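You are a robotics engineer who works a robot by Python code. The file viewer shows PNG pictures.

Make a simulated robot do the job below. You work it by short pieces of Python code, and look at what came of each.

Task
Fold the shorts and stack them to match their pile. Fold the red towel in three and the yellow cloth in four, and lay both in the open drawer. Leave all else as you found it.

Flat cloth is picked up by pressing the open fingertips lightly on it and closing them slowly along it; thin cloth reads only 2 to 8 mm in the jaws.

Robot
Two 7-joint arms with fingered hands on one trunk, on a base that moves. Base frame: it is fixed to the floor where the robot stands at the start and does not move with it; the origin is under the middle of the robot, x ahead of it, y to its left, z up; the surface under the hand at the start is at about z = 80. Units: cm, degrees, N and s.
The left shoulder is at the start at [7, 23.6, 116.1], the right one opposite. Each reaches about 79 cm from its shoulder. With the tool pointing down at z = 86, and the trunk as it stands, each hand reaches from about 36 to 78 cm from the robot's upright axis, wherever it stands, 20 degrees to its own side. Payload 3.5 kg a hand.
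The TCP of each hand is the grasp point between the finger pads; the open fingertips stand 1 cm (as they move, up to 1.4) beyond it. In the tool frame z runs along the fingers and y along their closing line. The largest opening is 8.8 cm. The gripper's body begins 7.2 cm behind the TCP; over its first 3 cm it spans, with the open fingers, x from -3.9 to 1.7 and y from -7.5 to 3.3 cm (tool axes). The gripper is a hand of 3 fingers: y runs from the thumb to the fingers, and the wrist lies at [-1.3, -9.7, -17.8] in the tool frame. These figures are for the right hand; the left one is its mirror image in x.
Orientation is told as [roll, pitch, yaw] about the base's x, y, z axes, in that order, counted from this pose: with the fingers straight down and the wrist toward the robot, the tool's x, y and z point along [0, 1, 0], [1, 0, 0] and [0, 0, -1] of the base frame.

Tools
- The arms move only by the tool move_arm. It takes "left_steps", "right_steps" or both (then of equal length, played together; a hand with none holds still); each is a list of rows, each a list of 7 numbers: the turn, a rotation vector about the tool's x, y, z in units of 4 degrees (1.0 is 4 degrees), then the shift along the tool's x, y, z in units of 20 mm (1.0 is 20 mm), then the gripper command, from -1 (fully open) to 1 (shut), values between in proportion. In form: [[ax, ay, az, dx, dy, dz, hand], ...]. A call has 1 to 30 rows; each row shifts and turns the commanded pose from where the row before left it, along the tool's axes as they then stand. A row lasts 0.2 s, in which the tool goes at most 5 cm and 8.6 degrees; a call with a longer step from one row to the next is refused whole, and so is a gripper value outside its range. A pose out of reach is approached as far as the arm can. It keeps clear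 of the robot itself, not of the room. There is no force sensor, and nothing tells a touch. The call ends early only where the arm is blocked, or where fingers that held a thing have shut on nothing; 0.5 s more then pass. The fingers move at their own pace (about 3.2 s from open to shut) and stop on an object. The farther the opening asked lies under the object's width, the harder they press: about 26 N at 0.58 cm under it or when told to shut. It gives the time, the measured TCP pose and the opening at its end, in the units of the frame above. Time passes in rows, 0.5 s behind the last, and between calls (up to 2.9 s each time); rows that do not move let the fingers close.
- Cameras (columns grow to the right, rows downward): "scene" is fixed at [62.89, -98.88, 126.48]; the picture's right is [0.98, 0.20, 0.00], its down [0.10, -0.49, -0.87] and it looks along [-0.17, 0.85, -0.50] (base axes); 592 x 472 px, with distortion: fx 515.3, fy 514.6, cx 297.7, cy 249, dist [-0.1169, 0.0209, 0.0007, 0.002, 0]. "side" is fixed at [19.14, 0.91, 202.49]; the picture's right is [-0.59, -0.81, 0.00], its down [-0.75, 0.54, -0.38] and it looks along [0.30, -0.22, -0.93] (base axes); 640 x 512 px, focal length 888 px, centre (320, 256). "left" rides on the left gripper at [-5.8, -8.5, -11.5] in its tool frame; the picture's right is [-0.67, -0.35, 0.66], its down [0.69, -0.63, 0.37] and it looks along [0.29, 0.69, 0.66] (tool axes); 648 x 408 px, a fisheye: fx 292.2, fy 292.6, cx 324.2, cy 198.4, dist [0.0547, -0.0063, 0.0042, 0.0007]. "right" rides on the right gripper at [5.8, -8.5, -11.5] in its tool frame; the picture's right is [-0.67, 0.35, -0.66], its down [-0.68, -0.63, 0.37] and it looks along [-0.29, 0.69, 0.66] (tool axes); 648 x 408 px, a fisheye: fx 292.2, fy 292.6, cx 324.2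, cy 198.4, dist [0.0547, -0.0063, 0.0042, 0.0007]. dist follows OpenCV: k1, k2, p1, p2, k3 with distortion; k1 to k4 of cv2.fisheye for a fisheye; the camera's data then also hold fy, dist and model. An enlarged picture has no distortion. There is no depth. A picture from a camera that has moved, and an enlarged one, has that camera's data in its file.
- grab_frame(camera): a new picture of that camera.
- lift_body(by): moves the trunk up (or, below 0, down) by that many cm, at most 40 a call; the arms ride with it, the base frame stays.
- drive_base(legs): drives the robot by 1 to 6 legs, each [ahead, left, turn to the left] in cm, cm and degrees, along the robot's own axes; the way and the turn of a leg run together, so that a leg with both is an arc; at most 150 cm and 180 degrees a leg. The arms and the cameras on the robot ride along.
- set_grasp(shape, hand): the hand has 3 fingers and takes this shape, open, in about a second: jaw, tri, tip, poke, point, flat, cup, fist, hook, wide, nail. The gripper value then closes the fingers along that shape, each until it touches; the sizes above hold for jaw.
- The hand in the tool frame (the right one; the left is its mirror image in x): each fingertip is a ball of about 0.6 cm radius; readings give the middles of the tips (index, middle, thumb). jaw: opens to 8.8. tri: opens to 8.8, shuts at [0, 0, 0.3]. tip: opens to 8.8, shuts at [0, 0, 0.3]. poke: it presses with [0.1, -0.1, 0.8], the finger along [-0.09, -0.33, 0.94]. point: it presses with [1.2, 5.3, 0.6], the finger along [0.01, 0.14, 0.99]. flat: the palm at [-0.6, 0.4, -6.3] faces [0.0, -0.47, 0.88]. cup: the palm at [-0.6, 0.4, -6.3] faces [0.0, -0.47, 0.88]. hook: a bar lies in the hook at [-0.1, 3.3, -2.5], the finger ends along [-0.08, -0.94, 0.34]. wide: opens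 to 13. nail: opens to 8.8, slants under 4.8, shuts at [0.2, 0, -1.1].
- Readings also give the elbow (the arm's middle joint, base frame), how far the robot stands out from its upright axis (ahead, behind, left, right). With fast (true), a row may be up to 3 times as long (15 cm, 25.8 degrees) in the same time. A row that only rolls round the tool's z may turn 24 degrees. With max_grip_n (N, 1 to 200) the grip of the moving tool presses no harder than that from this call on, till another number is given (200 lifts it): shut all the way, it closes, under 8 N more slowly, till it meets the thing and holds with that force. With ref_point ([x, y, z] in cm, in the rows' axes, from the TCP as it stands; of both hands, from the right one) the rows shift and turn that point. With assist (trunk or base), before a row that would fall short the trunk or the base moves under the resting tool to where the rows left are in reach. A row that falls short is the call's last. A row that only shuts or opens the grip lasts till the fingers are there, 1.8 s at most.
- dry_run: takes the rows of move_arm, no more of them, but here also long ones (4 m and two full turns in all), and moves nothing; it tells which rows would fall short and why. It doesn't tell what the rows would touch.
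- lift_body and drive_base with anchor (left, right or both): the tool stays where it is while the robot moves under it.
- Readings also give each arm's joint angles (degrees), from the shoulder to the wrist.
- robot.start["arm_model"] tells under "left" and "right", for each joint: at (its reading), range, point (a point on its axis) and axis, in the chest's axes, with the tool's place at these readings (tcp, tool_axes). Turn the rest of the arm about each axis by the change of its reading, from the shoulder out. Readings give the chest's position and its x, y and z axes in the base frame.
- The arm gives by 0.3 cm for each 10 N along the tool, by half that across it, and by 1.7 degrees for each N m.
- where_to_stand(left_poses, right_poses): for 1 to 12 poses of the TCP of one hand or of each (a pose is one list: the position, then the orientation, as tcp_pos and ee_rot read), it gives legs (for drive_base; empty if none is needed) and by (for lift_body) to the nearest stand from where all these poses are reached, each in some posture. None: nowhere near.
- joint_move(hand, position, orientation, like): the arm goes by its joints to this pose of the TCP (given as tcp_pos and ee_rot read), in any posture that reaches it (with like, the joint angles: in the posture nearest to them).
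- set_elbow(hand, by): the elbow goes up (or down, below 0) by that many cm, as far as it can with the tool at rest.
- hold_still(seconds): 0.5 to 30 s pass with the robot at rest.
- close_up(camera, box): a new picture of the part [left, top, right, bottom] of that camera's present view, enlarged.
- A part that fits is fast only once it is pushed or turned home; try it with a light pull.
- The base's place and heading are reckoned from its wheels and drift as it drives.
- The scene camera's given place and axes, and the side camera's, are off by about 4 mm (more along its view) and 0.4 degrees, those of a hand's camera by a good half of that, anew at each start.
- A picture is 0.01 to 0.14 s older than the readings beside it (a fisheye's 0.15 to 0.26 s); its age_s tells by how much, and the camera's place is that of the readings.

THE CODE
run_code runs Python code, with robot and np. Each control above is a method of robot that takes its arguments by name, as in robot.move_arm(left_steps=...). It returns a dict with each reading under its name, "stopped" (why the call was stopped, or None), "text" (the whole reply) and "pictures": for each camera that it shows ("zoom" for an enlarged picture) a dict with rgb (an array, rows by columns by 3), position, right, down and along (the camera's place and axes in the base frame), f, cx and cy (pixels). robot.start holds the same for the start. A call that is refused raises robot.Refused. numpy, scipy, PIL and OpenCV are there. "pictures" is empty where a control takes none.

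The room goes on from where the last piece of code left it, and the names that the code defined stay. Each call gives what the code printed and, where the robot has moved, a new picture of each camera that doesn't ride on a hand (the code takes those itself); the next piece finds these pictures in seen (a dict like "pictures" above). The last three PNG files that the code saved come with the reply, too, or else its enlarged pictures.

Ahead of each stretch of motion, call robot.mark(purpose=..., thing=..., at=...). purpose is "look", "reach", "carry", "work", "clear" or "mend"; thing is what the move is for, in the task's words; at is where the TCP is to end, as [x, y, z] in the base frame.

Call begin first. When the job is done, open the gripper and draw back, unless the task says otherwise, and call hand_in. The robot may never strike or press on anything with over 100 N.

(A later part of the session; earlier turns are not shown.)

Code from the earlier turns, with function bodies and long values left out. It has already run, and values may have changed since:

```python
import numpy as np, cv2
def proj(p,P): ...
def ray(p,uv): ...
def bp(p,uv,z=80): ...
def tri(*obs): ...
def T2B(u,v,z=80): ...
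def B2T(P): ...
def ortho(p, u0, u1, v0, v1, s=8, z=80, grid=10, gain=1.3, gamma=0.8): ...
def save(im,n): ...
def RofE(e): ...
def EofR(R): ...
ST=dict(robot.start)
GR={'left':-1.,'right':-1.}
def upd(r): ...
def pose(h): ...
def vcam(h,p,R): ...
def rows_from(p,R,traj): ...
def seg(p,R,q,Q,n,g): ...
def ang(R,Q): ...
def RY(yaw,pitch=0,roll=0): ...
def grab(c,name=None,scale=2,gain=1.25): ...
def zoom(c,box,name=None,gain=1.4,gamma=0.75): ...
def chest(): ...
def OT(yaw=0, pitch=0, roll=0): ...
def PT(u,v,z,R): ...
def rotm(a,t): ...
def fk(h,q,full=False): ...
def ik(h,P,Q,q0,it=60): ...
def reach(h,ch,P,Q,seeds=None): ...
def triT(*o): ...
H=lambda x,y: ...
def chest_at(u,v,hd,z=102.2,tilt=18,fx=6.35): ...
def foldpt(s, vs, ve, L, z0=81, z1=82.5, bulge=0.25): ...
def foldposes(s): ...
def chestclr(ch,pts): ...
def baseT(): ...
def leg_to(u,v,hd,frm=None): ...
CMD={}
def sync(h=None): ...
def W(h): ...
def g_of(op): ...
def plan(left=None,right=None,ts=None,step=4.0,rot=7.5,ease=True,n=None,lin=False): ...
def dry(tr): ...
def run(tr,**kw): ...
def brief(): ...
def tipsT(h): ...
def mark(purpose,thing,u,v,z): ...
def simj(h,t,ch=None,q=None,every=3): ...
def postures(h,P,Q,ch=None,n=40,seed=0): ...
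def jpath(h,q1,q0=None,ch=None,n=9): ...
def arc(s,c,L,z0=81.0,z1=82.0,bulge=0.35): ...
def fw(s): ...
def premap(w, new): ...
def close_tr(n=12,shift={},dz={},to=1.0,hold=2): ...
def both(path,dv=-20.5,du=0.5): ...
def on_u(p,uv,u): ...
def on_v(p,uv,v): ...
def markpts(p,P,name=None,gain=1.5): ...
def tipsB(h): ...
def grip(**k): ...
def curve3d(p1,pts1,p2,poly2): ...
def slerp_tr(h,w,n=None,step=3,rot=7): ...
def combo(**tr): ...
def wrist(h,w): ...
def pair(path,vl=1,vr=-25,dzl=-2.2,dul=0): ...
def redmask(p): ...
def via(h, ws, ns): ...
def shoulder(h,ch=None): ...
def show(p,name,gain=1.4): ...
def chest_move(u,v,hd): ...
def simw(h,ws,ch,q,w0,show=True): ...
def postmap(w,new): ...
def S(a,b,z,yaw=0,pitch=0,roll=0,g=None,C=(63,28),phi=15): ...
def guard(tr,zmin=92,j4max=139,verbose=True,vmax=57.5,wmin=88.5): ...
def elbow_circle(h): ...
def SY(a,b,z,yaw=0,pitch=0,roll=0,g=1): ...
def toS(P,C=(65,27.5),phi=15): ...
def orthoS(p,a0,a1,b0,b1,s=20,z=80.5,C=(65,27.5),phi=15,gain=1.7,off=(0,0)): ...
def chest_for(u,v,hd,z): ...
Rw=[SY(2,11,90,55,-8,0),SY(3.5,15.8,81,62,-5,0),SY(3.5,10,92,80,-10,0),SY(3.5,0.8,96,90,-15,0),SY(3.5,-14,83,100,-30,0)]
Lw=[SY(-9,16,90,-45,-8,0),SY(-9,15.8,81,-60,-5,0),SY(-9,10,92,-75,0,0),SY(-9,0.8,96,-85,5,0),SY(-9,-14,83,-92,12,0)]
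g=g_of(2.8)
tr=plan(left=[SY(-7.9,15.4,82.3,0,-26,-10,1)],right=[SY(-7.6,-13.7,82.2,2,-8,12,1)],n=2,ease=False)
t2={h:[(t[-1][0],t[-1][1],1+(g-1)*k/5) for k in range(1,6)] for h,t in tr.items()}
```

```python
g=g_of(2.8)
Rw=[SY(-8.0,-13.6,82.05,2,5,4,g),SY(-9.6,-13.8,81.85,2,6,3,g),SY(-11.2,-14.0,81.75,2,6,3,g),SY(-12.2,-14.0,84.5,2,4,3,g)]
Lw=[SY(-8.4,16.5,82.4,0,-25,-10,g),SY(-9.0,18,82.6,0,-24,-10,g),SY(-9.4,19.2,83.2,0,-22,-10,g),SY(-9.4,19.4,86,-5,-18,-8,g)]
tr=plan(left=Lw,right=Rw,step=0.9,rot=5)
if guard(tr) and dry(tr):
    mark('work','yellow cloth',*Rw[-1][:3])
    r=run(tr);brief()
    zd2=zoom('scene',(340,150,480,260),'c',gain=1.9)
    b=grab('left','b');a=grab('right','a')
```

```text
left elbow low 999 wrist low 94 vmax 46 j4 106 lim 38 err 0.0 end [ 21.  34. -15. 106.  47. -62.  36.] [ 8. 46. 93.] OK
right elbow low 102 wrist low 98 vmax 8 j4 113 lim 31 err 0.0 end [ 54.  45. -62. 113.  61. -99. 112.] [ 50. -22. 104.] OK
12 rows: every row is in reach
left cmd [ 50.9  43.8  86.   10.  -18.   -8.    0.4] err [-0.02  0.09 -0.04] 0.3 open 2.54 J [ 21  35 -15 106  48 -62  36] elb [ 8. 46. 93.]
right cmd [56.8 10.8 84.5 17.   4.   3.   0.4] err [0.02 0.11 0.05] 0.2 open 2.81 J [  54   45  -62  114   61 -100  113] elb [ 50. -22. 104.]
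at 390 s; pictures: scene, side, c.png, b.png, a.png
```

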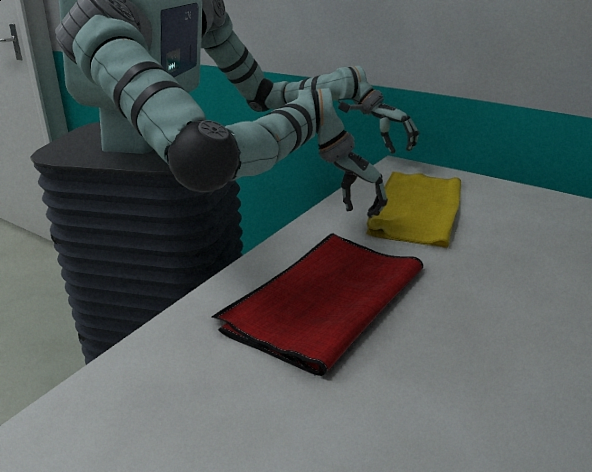

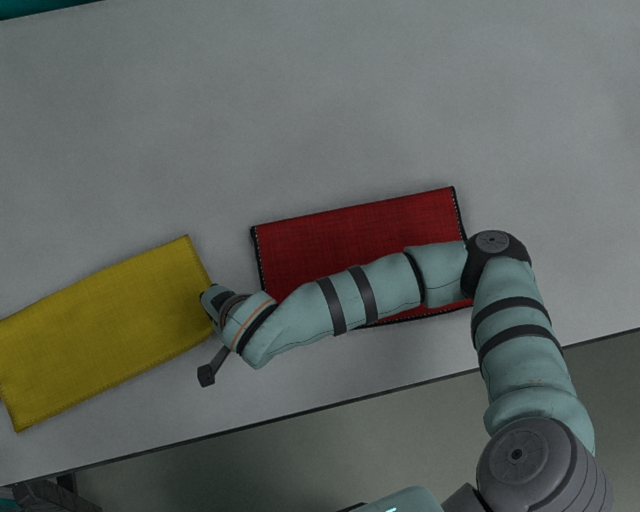

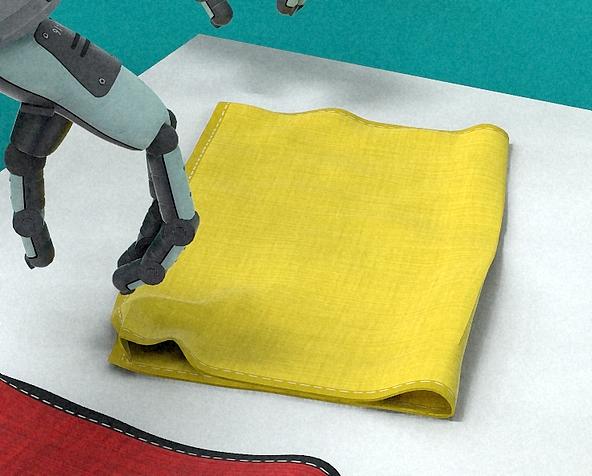

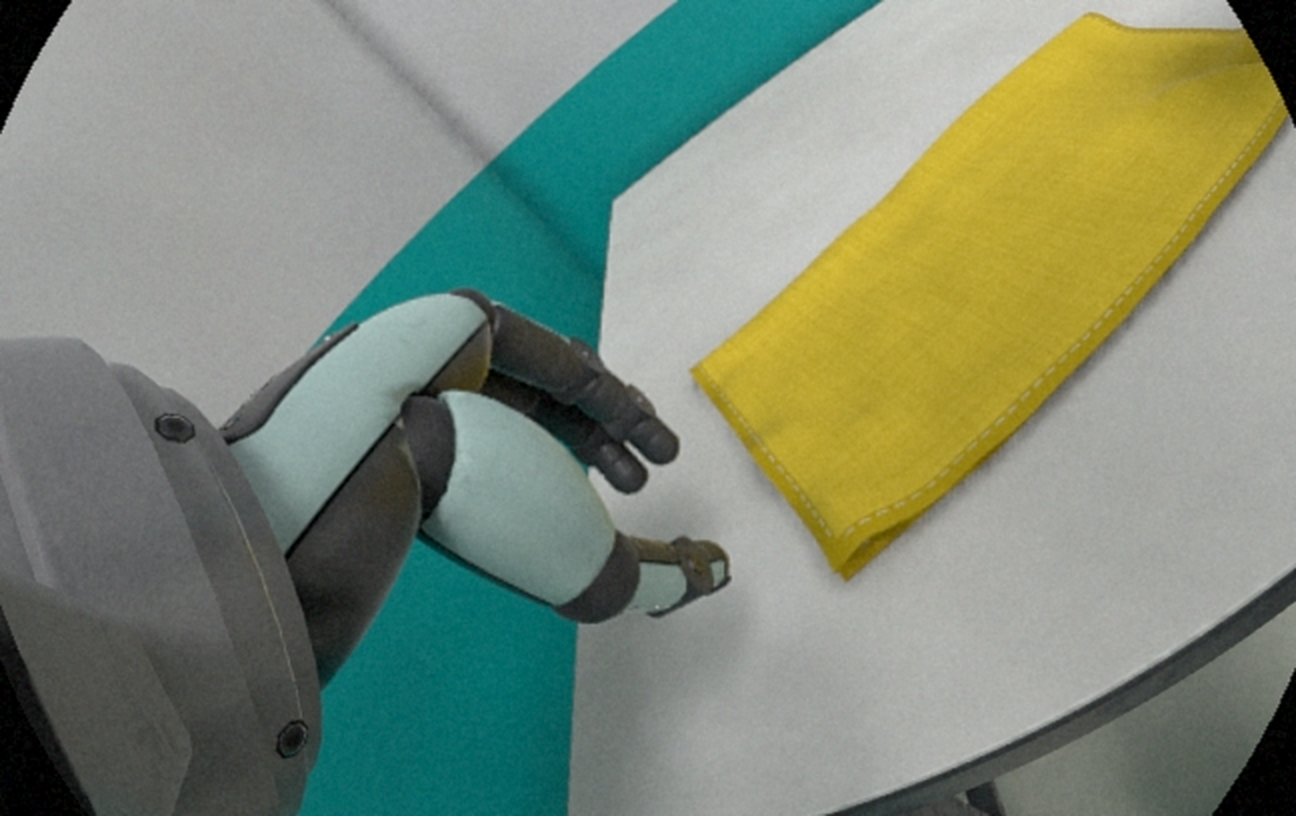

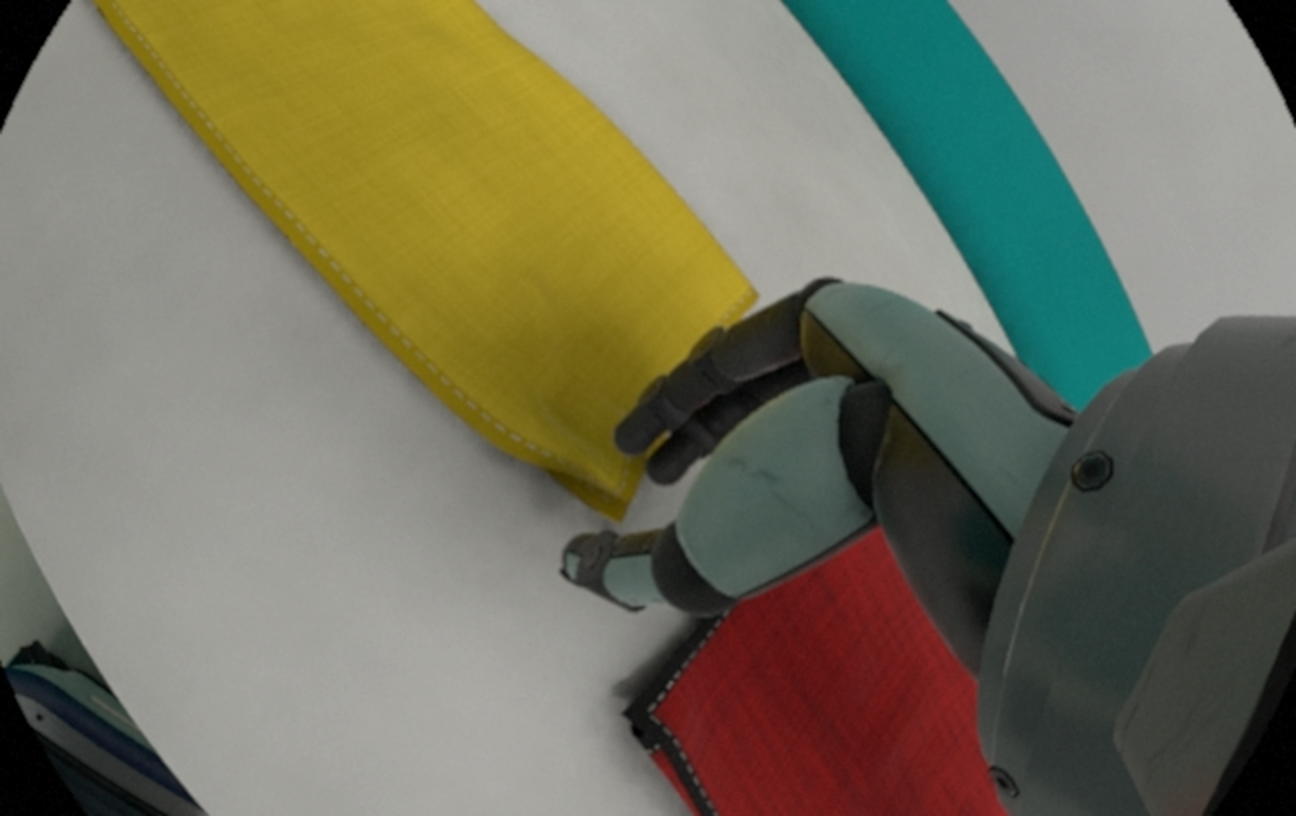

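```python
new=np.array([15.7,4.0,30.]);g=g_of(5.6)
rr=premap(SY(2,9.5,90,56,-8,-3,g),new);ll=premap(SY(-10.5,18,89,-48,-10,0,g),new);print(np.round(rr,1),np.round(ll,1))
tr=plan(left=[ll],right=[(57.5,13,88,28,0,2,g_of(3.5)),rr],step=3.5)
if guard(tr) and dry(tr):
    mark('reach','yellow cloth',58,40,90)
    r=run(tr)
    r=upd(robot.drive_base(legs=[leg_to(15.5,4.0,30.3)]));print(r['stopped']);sync();brief();print(baseT())
    b=grab('left','b');a=grab('right','a')
```

```text
[61.5 30.1 90.  63.5 -8.  -3.  -0.3] [ 48.   36.9  89.  -40.5 -10.    0.   -0.3]
left elbow low 999 wrist low 100 vmax 52 j4 106 lim 38 err 0.0 end [ 36.  49. -28. 103.  96. -70.  -7.] [ 11.  52. 100.] OK
right elbow low 104 wrist low 104 vmax 19 j4 114 lim 30 err 0.0 end [ 73.  26. -65.  78.  62. -57.  45.] [ 51.  -9. 108.] OK
9 rows: every row is in reach
None
left cmd [ 49.7  42.5  89.  -32.8 -10.1  -0.3  -0.3] err [0. 0. 0.] 0.0 open 5.69 J [ 36  49 -28 104  97 -70  -7] elb [ 11.  53. 100.]
right cmd [64.  37.7 90.  71.3 -7.9 -3.  -0.3] err [0. 0. 0.] 0.0 open 5.62 J [ 73  26 -65  79  62 -58  46] elb [ 59.  -3. 108.]
[15.14  3.97 30.2 ]
at 395 s; pictures: scene, side, b.png, a.png
```

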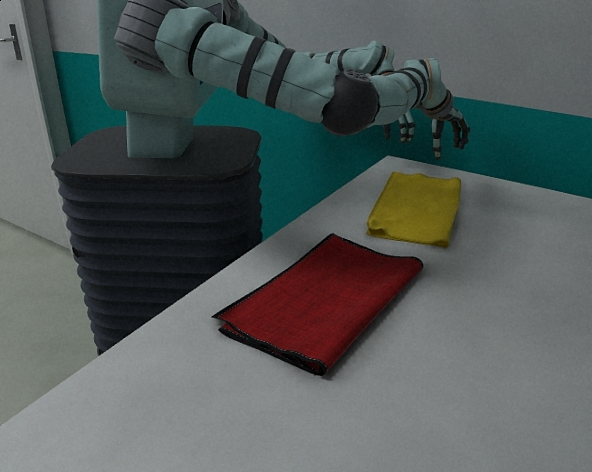

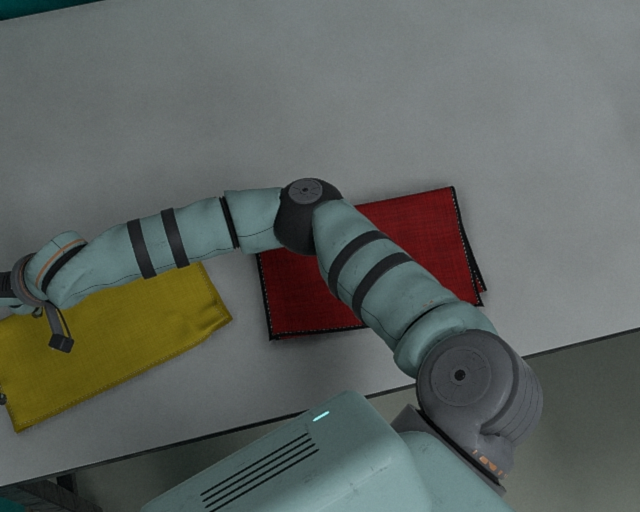

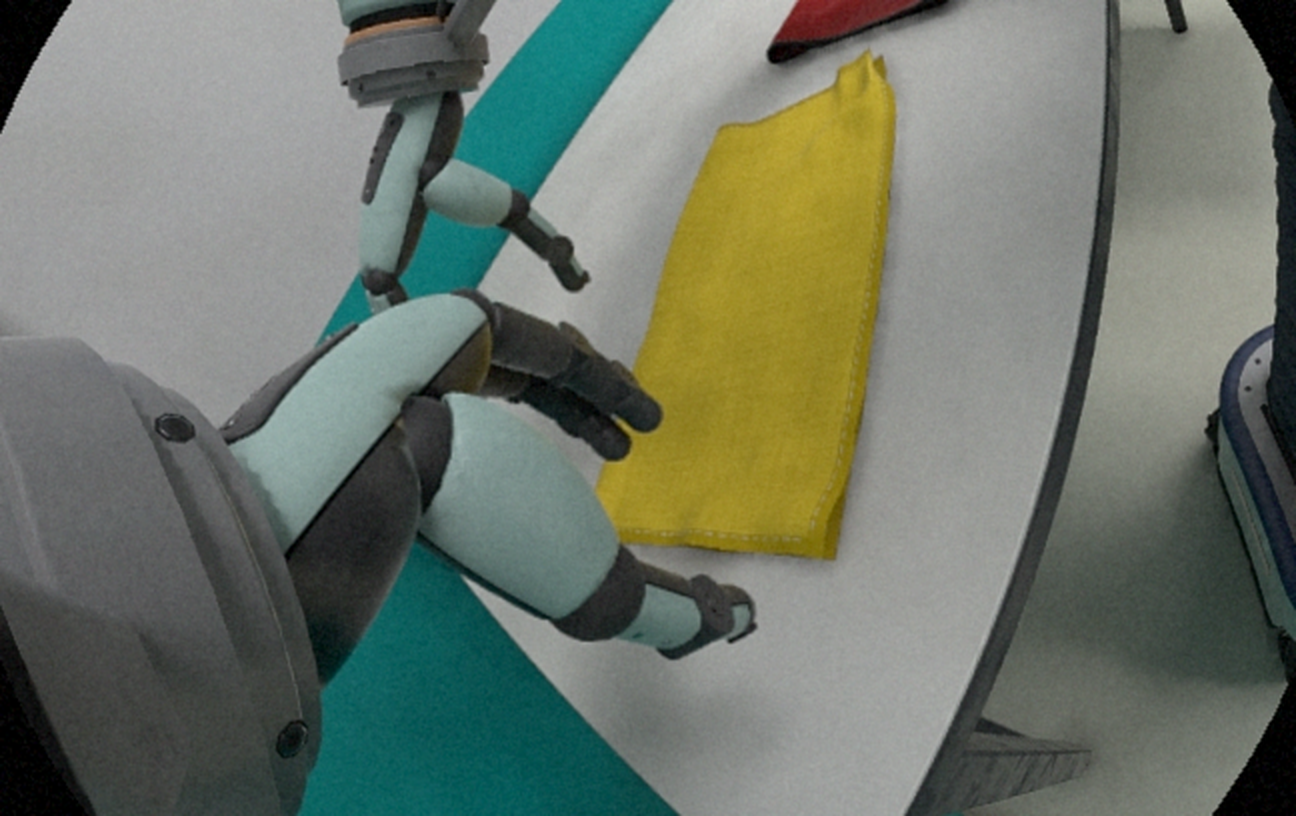

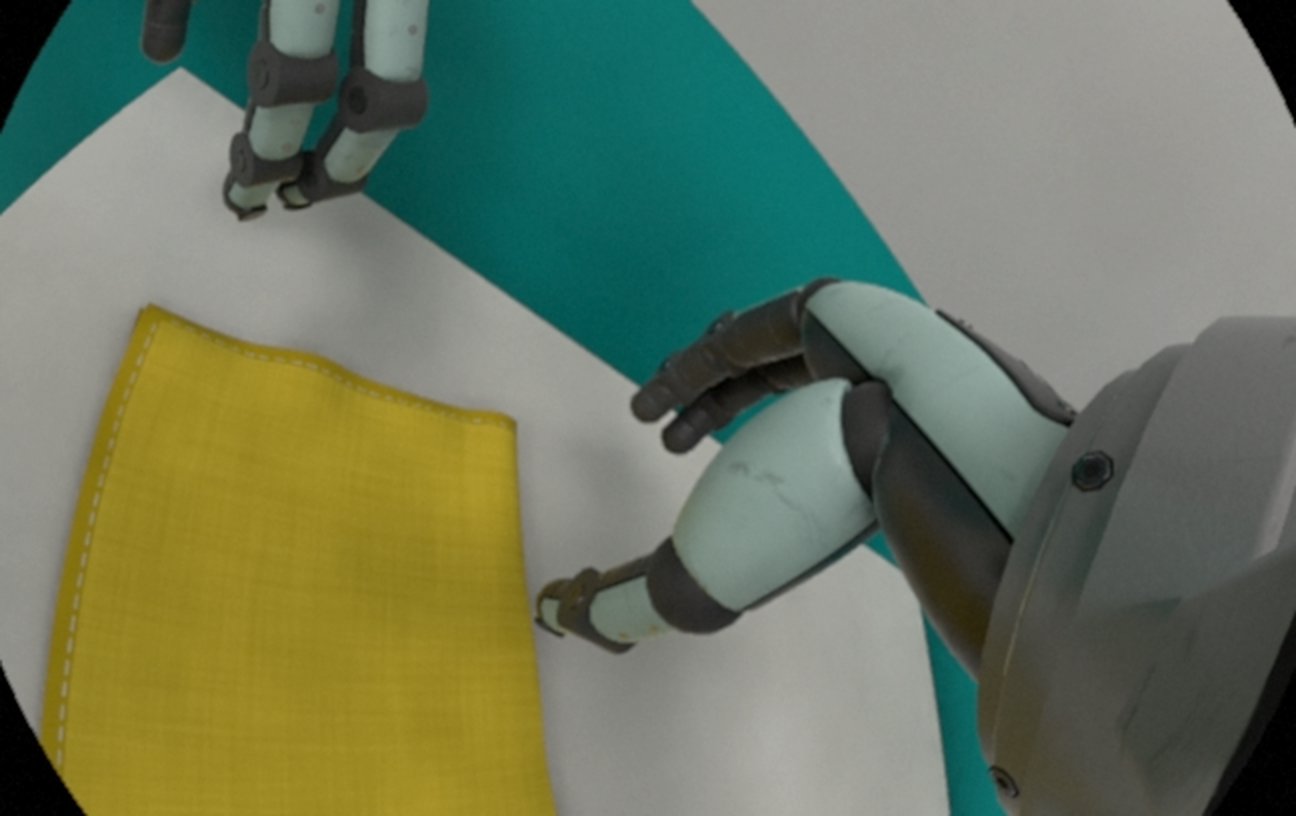

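```python
zl=zoom('left',(330,200,450,320),'a');zr=zoom('right',(50,130,290,290),'b')
print('near low',toS(B2T(bp(b,[H(836,560)],80.3))),toS(B2T(bp(a,[H(141,309)],80.3))),'near up',triT((b,H(822,556)),(a,H(150,303))))
print('far',toS(B2T(bp(a,[H(516,424),H(520,520),H(535,660)],81.0))),'end',toS(B2T(bp(a,[H(440,406),H(380,385),H(240,342)],80.5))))
s=grab('side');zs=zoom('side',(0,220,250,440))
save(orthoS(zs,-15,12,-20,22,s=24,off=(0,0.8)),'c')
```

```text
near low [[-10.63  17.34]] [[-10.85  17.5 ]] near up ([50.3, 41.6, 81.1], [0.05, 0.05])
far [[ 5.04 17.21]
 [ 4.98 12.72]
 [ 5.17  6.96]] end [[ 1.42 17.3 ]
 [-1.37 17.43]
 [-7.1  17.37]]
at 395 s; pictures: a.png, b.png, c.png
```

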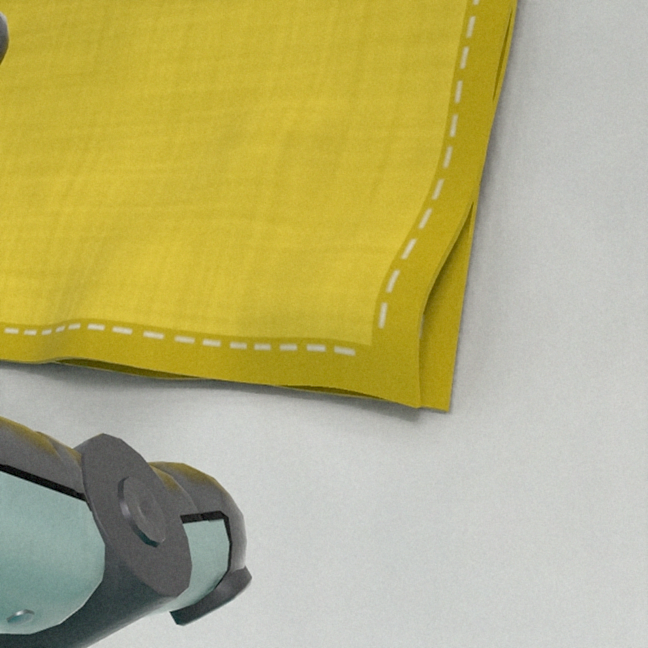

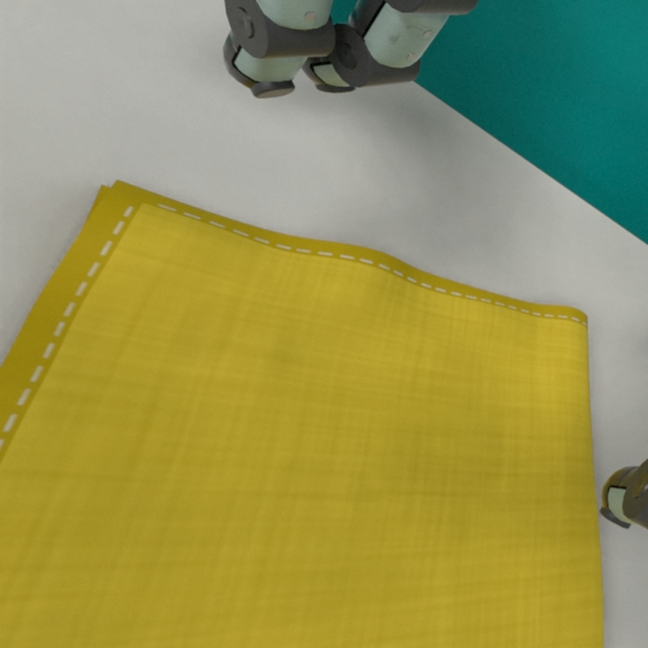

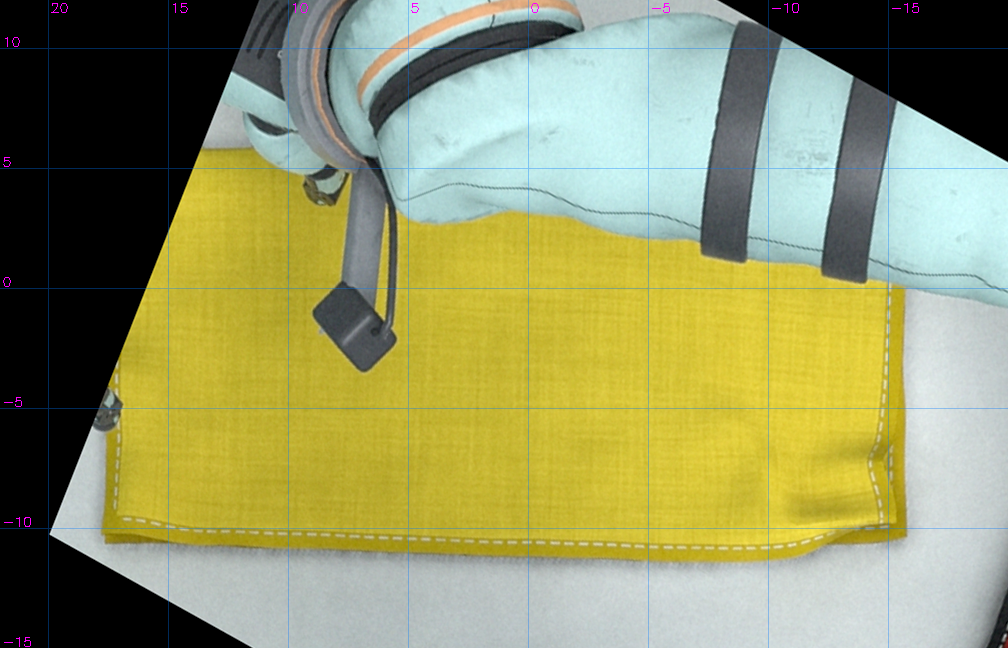

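```python
def hand_spheres(h,P,Q,op):
    o=op/2+.6;m=1 if h=='right' else -1
    S_=[(0.5,o,0.3,.8),(-0.9,o,.3,.8),(0,-o,.2,.8),(-.2,o+1.2,-2,1.6),(-.2,min(o+2,5),-4.2,1.8),(-.2,3.2,-6.5,2),(-.6,0.5,-8.5,2.6),(0,-o-.5,-2.5,1.1),(0,-3.5,-6,1.9),(-1,-2.5,-10,2.8),(-1.2,-6,-13,4.4),(-1.3,-9.7,-17.8,5),(6.2,-9.3,-12.3,2.3),(3,-8,-13,1.2)]
    S_=np.array(S_);S_[:,0]*=m;return P+S_[:,:3]@Q.T,S_[:,3]
def gap(l,r):
    a,ra=hand_spheres('left',l[0],l[1],(1-l[2])*4.4);b,rb=hand_spheres('right',r[0],r[1],(1-r[2])*4.4)
    return float((np.linalg.norm(a[:,None]-b[None],axis=2)-ra[:,None]-rb[None]).min())
def PW(w): return (T2B(*w[:3]),OT(*w[3:6]),w[6])
print('now',gap((*CMD['left'],GR['left']),(*CMD['right'],GR['right'])))
g=g_of(5.6)
for ly,lr in [(-55,0),(-70,8),(-80,12)]:
  for ry,rr_ in [(60,0),(70,0),(80,0),(80,-6)]:
    print(ly,lr,ry,rr_,round(gap(PW(SY(-9.5,17.4,81,ly,-3,lr,g)),PW(SY(3.2,17.3,81,ry,-4,rr_,g))),1),round(gap(PW(SY(-8.5,15,81,ly,-3,lr,1)),PW(SY(2.7,15,81,ry,-4,rr_,1))),1),end=' | ')
  print()
for z in (116.9,111):
    chn=chest_for(*baseT(),z)
    for ry in (70,80): simw('right',[SY(3.2,17.3,81,ry,-4,0)],chn,ST['right_joint angles'],W('right')[:6])
    simw('left',[SY(-9.5,17.4,81,-70,-3,8)],chn,ST['left_joint angles'],W('left')[:6])
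```

```text
now 7.588309095375909
-55 0 60 0 1.8 1.8 | -55 0 70 0 3.1 2.9 | -55 0 80 0 4.6 4.2 | -55 0 80 -6 3.7 3.4 | 
-70 8 60 0 1.8 1.4 | -70 8 70 0 3.2 2.6 | -70 8 80 0 4.8 4.1 | -70 8 80 -6 3.6 3.1 | 
-80 12 60 0 2.2 1.6 | -80 12 70 0 3.6 2.9 | -80 12 80 0 5.3 4.4 | -80 12 80 -6 4.0 3.3 | 
r [64 45 81 85 -4  0] q [ 80  -6 -60  12 102 -42 -27] elb [ 48  11 108] vmax 11 zl 107 j4 68 e 0.7
r [64 45 81 95 -4  0] q [ 80  -7 -58   8 113 -48 -43] elb [ 51   8 107] vmax 8 zl 107 j4 68 e 2.3
l [ 51  42  81 -55  -3   8] q [ 39  40 -34  88  99 -75 -37] elb [16 50 98] vmax 52 zl 999 j4 100 e 0.0
r [64 45 81 85 -4  0] q [ 82  11 -62  47  85 -52   7] elb [ 57   7 102] vmax 7 zl 102 j4 81 e 0.0
r [64 45 81 95 -4  0] q [ 83   8 -58  39  97 -55 -14] elb [ 56   8 102] vmax 8 zl 102 j4 80 e 0.0
l [ 51  42  81 -55  -3   8] q [ 44  47 -31 101 103 -79 -25] elb [16 54 94] vmax 55 zl 999 j4 110 e 0.0
at 395 s; pictures: none, as the robot has not moved
```

```python
def SYd(a,b,z,yaw,pitch,roll,g,d):
    # TCP d cm along the closing line from the point (a,b)
    return SY(a+d*np.cos(np.radians(yaw)),b+d*np.sin(np.radians(yaw)),z,yaw,pitch,roll,g)
g=g_of(4.2)
Lg=lambda z:SYd(-9.3,17.4,z,-62,-2,6,g,0.7)
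Rg=lambda z:SYd(3.4,17.3,z,65,-5,-2,g,-0.7)
tr=plan(left=[Lg(84),Lg(82.2)],right=[Rg(84.3),Rg(82.2)],step=2.2,rot=5)
for z in (81.6,81.2,81.0):
    tr['left'].append(PW(Lg(z)));tr['right'].append(PW(Rg(z)))
print(min(gap(a,b) for a,b in zip(tr['left'],tr['right'])))
if guard(tr,vmax=54) and dry(tr):
    mark('reach','yellow cloth',57,43,81)
    r=run(tr);brief();print(toS(tipsT('left')),tipsT('left')[:,2],toS(tipsT('right')),tipsT('right')[:,2])
    zl=zoom('left',(260,170,420,330),'a');zr=zoom('right',(230,160,390,320),'b')
```

```text
1.7435576177704828
left elbow low 999 wrist low 98 vmax 53 j4 102 lim 42 err 0.0 end [ 40.  40. -36.  89.  93. -72. -26.] [16. 50. 98.] OK
right elbow low 106 wrist low 98 vmax 33 j4 75 lim 23 err 0.0 end [ 76.   0. -62.  28.  83. -39.  -5.] [ 51.   8. 106.] OK
10 rows: every row is in reach
left cmd [ 52.   41.4  81.  -47.   -2.    6.    0. ] err [-0.1  -0.02  0.12] 0.1 open 4.17 J [ 40  40 -36  90  93 -72 -26] elb [16. 50. 98.]
right cmd [63.7 44.4 81.  80.  -5.  -2.   0. ] err [-0.05  0.01  0.25] 0.3 open 4.21 J [ 76   0 -61  28  81 -41  -3] elb [ 51.   8. 106.]
[[ -8.16  14.12]
 [ -7.03  14.78]
 [-10.37  19.18]] [80.75 81.01 80.78] [[ 3.73 19.43]
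 [ 5.07 18.81]
 [ 1.95 14.29]] [81.19 81.15 80.81]
at 397 s; pictures: scene, side, a.png, b.png
```

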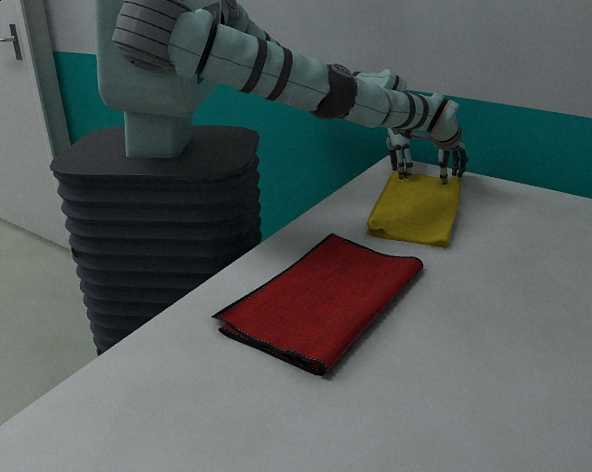

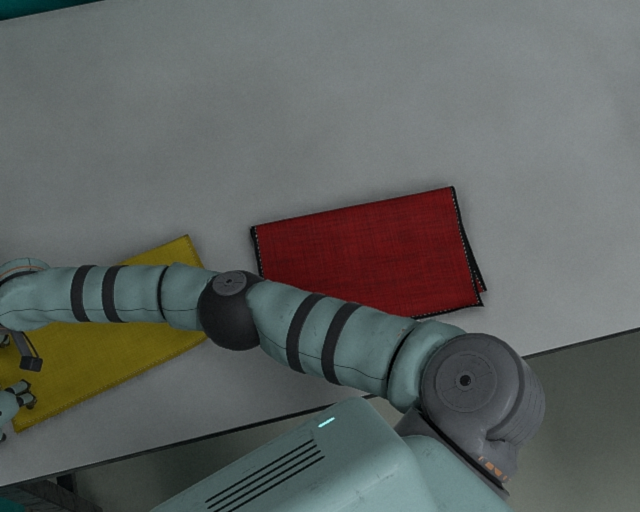

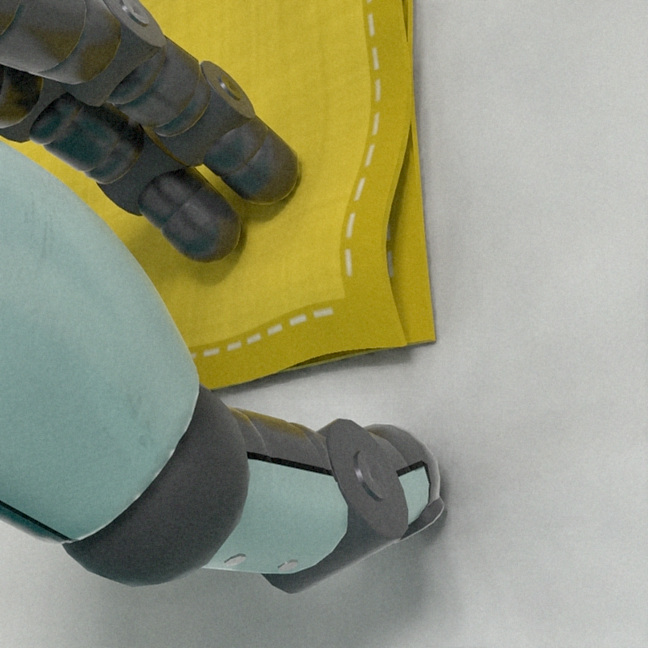

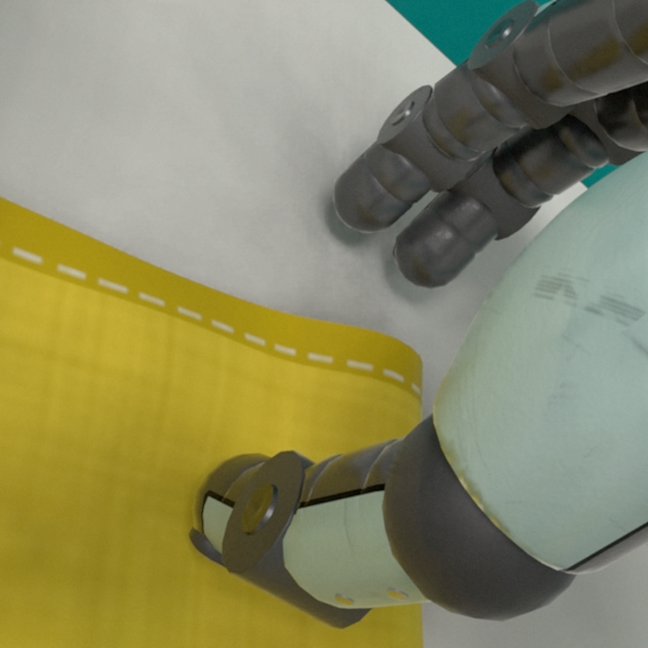

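```python
g=g_of(4.2);n=11
L=[PW(SYd(-9.3,17.4,80.85,-62,-3,5,g,0.7))];R=[PW(SYd(3.4,17.3,80.85,65,-1,-2,g,-0.7))]
for t in list(np.arange(1,n+1)/n)+[1,1]:
    k=min(1,2.5*t);gg=g+(1-g)*t
    L.append(PW(SYd(-9.3,17.4,80.85-0.25*k,-62,-3-4*k,5,gg,0.7+1.9*t)))
    R.append(PW(SYd(3.4,17.3,80.85-0.25*k,65,-1-1*k,-2,gg,-0.7-1.9*t)))
tr={'left':L,'right':R};print(min(gap(a,b) for a,b in zip(L,R)))
if dry(tr):
    r=run(tr);brief();print(toS(tipsT('left')),tipsT('left')[:,2],toS(tipsT('right')),tipsT('right')[:,2])
    zl=zoom('left',(270,180,410,320),'a');zr=zoom('right',(240,170,380,310),'b');zc=zoom('scene',(380,140,475,205),'c',gain=2)
```

```text
1.9456900250956979
14 rows: every row is in reach
left cmd [ 53.3  40.   80.6 -47.   -7.    5.    1. ] err [-0.07 -0.03  0.38] 0.3 open 0.7 J [ 39  38 -34  87  96 -69 -30] elb [16. 49. 98.]
right cmd [63.4 42.5 80.6 80.  -2.  -2.   1. ] err [-0.2   0.05  0.3 ] 1.1 open 0.55 J [ 75   7 -69  40  80 -42   8] elb [ 53.   6. 106.]
[[-8.31 13.96]
 [-7.21 15.25]
 [-8.49 14.9 ]] [80.82 81.11 81.  ] [[ 1.9  15.77]
 [ 3.39 15.42]
 [ 2.16 15.  ]] [80.65 80.78 81.11]
at 400 s; pictures: scene, side, a.png, b.png, c.png
```

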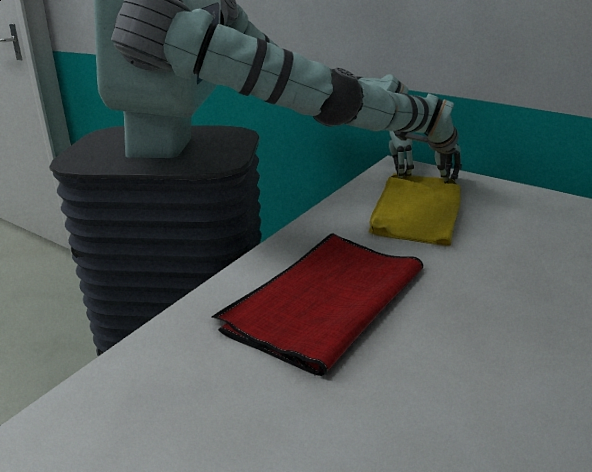

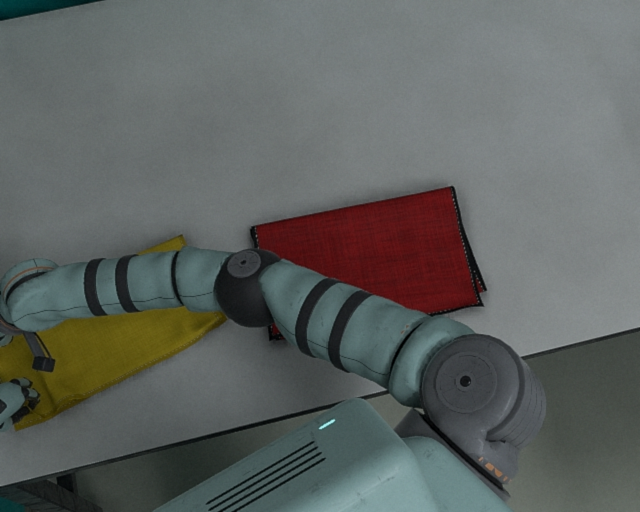

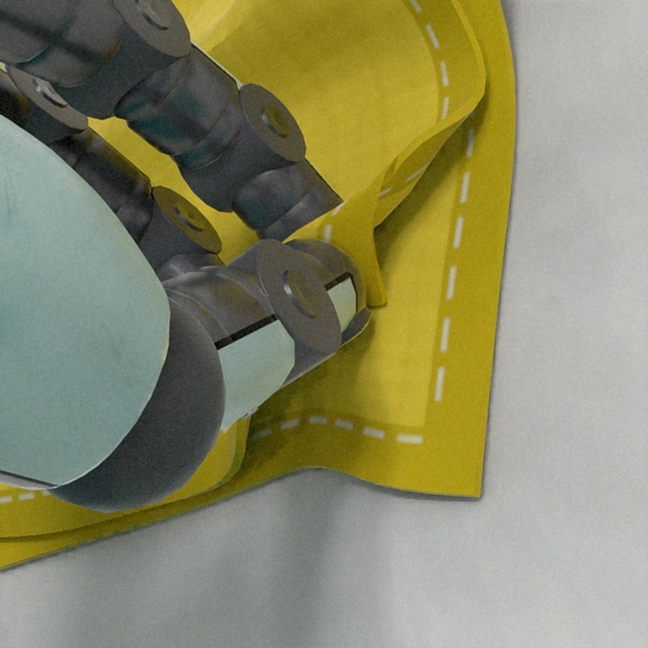

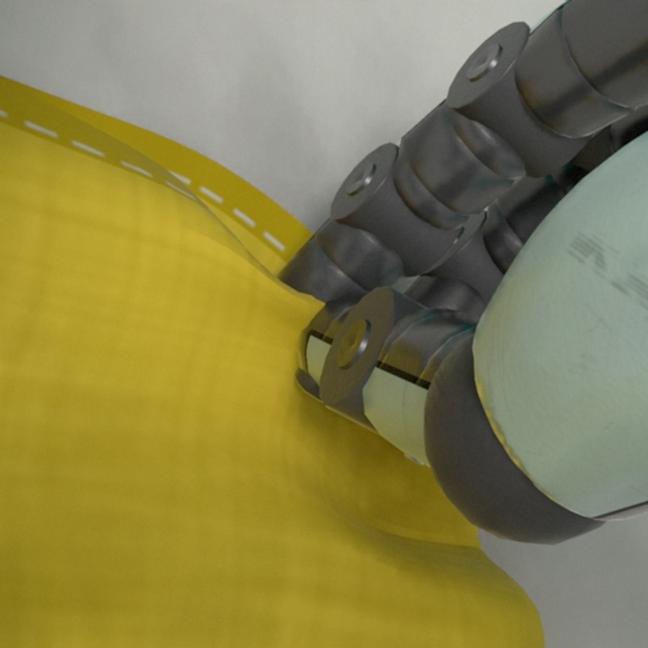

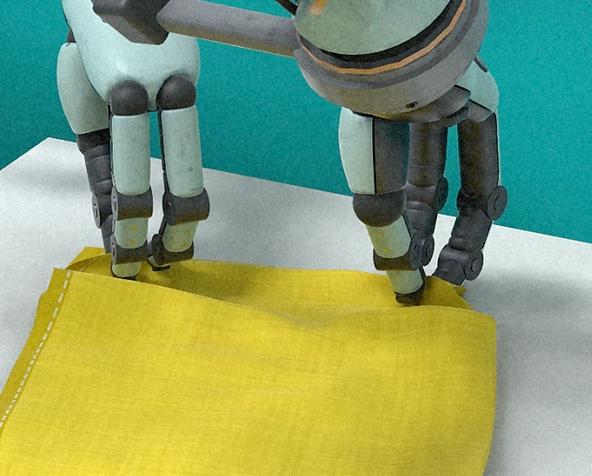

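```python
l0=W('left');r0=W('right')
tr=plan(left=[SY(-8.1,14.7,83.6,-64,-6,5,1)],right=[SY(2.4,14.6,83.6,67,-4,-2,1)],step=1.2)
if dry(tr):
    mark('work','yellow cloth',58,41,83.6)
    r=run(tr);brief()
    zl=zoom('left',(250,150,450,350),'a');zr=zoom('right',(180,130,400,350),'b');zc=zoom('scene',(375,130,485,210),'c',gain=2)
```

```text
4 rows: every row is in reach
left cmd [ 53.4  39.6  83.6 -49.   -6.    5.    1. ] err [-0.07  0.05  0.02] 0.2 open 0.43 J [ 42  40 -35  91  98 -73 -26] elb [17. 50. 99.]
right cmd [63.5 42.2 83.6 82.  -4.  -2.   1. ] err [-0.02 -0.17 -0.04] 0.9 open 0.35 J [ 75  13 -68  50  80 -44  11] elb [ 55.   3. 107.]
at 403 s; pictures: scene, side, a.png, b.png, c.png
```

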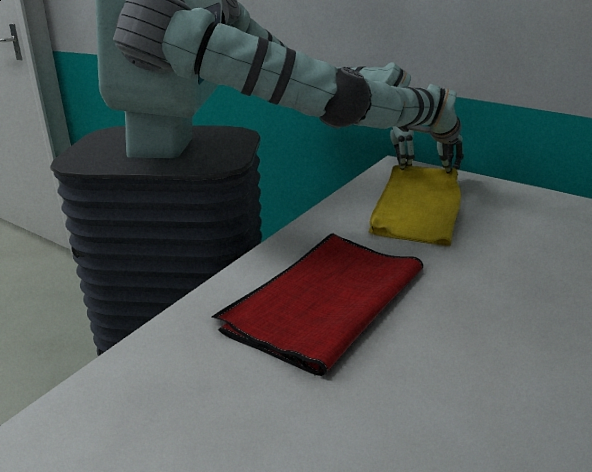

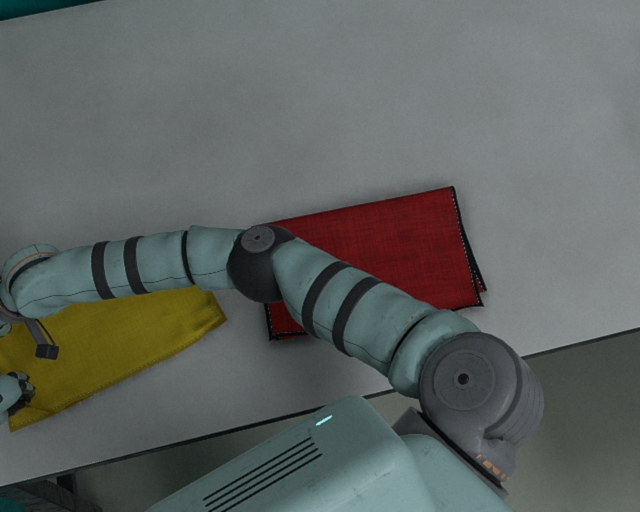

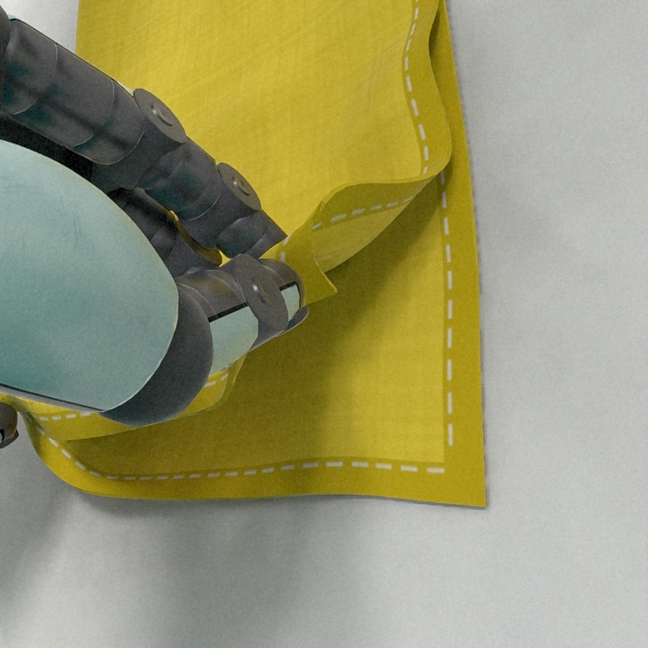

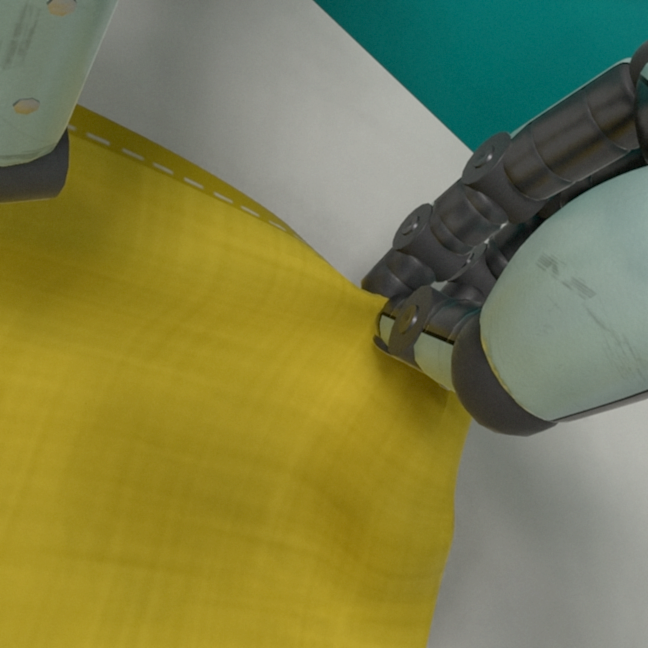

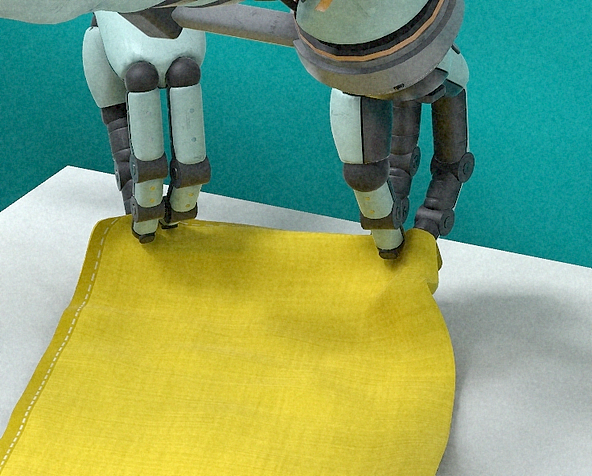

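```python
g=g_of(3.4)
mark('mend','yellow cloth',53.2,40.2,81)
L=[PW(SY(-8.2,14.9,z,-64,-5,3,1)) for z in (82.9,82.0,81.5)]
R=[PW(SY(2.4,14.8,z,67,-4,-2,1)) for z in (83.0,82.2,81.8)]
for t in np.arange(1,7)/6:
    L.append(PW(SYd(-8.2,14.9,81.5,-64,-4,3,1+(g-1)*t,-0.45*t)));R.append(R[-1])
for z in (81.2,80.95):
    L.append(PW(SYd(-8.2,14.9,z,-64,-4,3,g,-0.45)));R.append(R[-1])
tr={'left':L,'right':R};print(min(gap(a,b) for a,b in zip(L,R)))
if dry(tr):
    r=run(tr);brief();print(toS(tipsT('left')),tipsT('left')[:,2])
    zl=zoom('left',(260,170,420,330),'a');zc=zoom('scene',(375,140,455,205),'c',gain=2)
```

```text
2.1926653979756
11 rows: every row is in reach
left cmd [ 52.9  40.1  81.  -49.   -4.    3.    0.2] err [-0.07 -0.07  0.32] 0.2 open 3.31 J [ 42  38 -37  86  99 -73 -28] elb [17. 50. 99.]
right cmd [63.5 42.4 81.8 82.  -4.  -2.   1. ] err [-0.05 -0.12 -0.03] 0.9 open 0.35 J [ 74  10 -68  45  80 -41   6] elb [ 54.   4. 106.]
[[-7.85 13.  ]
 [-6.7  13.61]
 [-9.48 17.36]] [81.08 81.18 80.95]
at 406 s; pictures: scene, side, a.png, c.png
```

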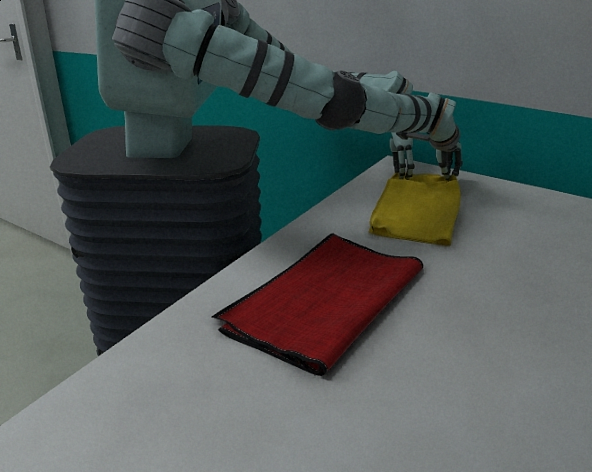

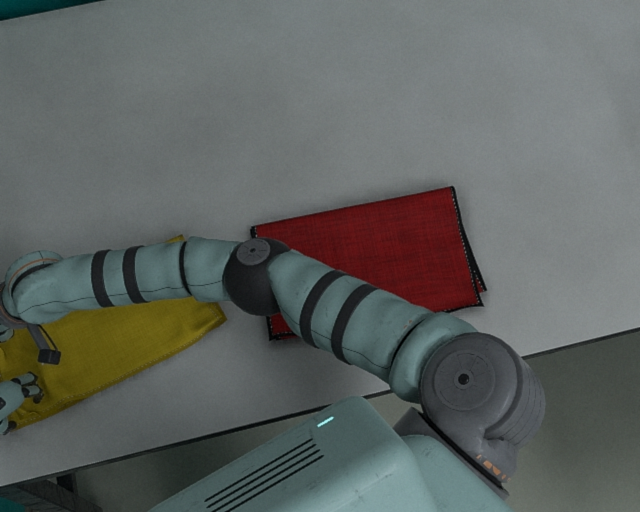

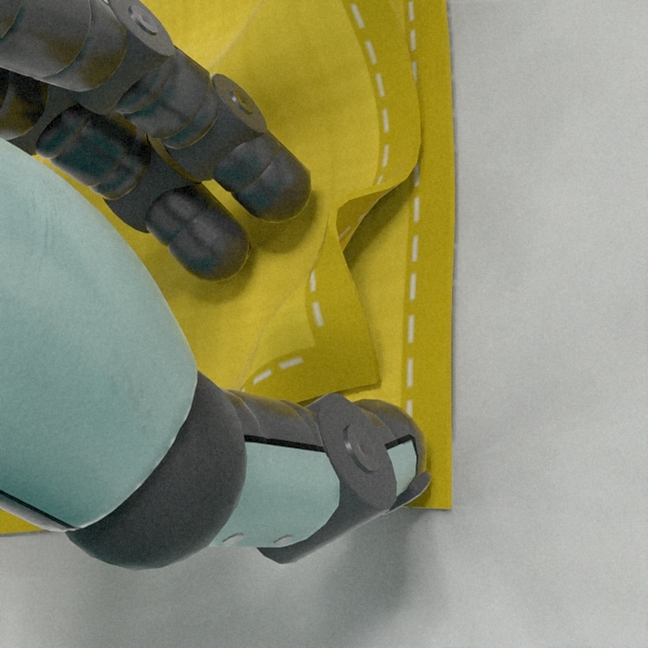

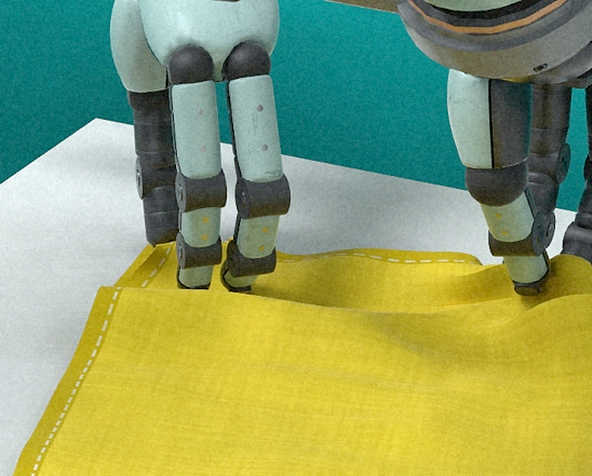

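```python
g=g_of(3.4);n=10;L=[]
for t in list(np.arange(1,n+1)/n)+[1,1]:
    L.append(PW(SYd(-8.2,14.9,80.95-0.25*t,-64,-4-7*t,3,g+(1-g)*t,-0.45+1.2*t)))
tr={'left':L}
r=run(tr);brief();print(toS(tipsT('left')),tipsT('left')[:,2])
zl=zoom('left',(260,170,420,330),'a');zc=zoom('scene',(375,140,455,205),'c',gain=2)
```

```text
left cmd [ 53.7  39.2  80.7 -49.  -11.    3.    1. ] err [-0.01 -0.01  0.3 ] 0.2 open 0.55 J [ 39  36 -33  84 102 -69 -36] elb [16. 49. 97.]
right cmd [63.5 42.4 81.8 82.  -4.  -2.   1. ] err [-0.05 -0.12 -0.04] 0.9 open 0.35 J [ 74  10 -68  45  80 -41   6] elb [ 54.   4. 106.]
[[-7.93 13.26]
 [-6.87 14.04]
 [-8.19 14.51]] [80.84 81.07 80.87]
at 409 s; pictures: scene, side, a.png, c.png
```

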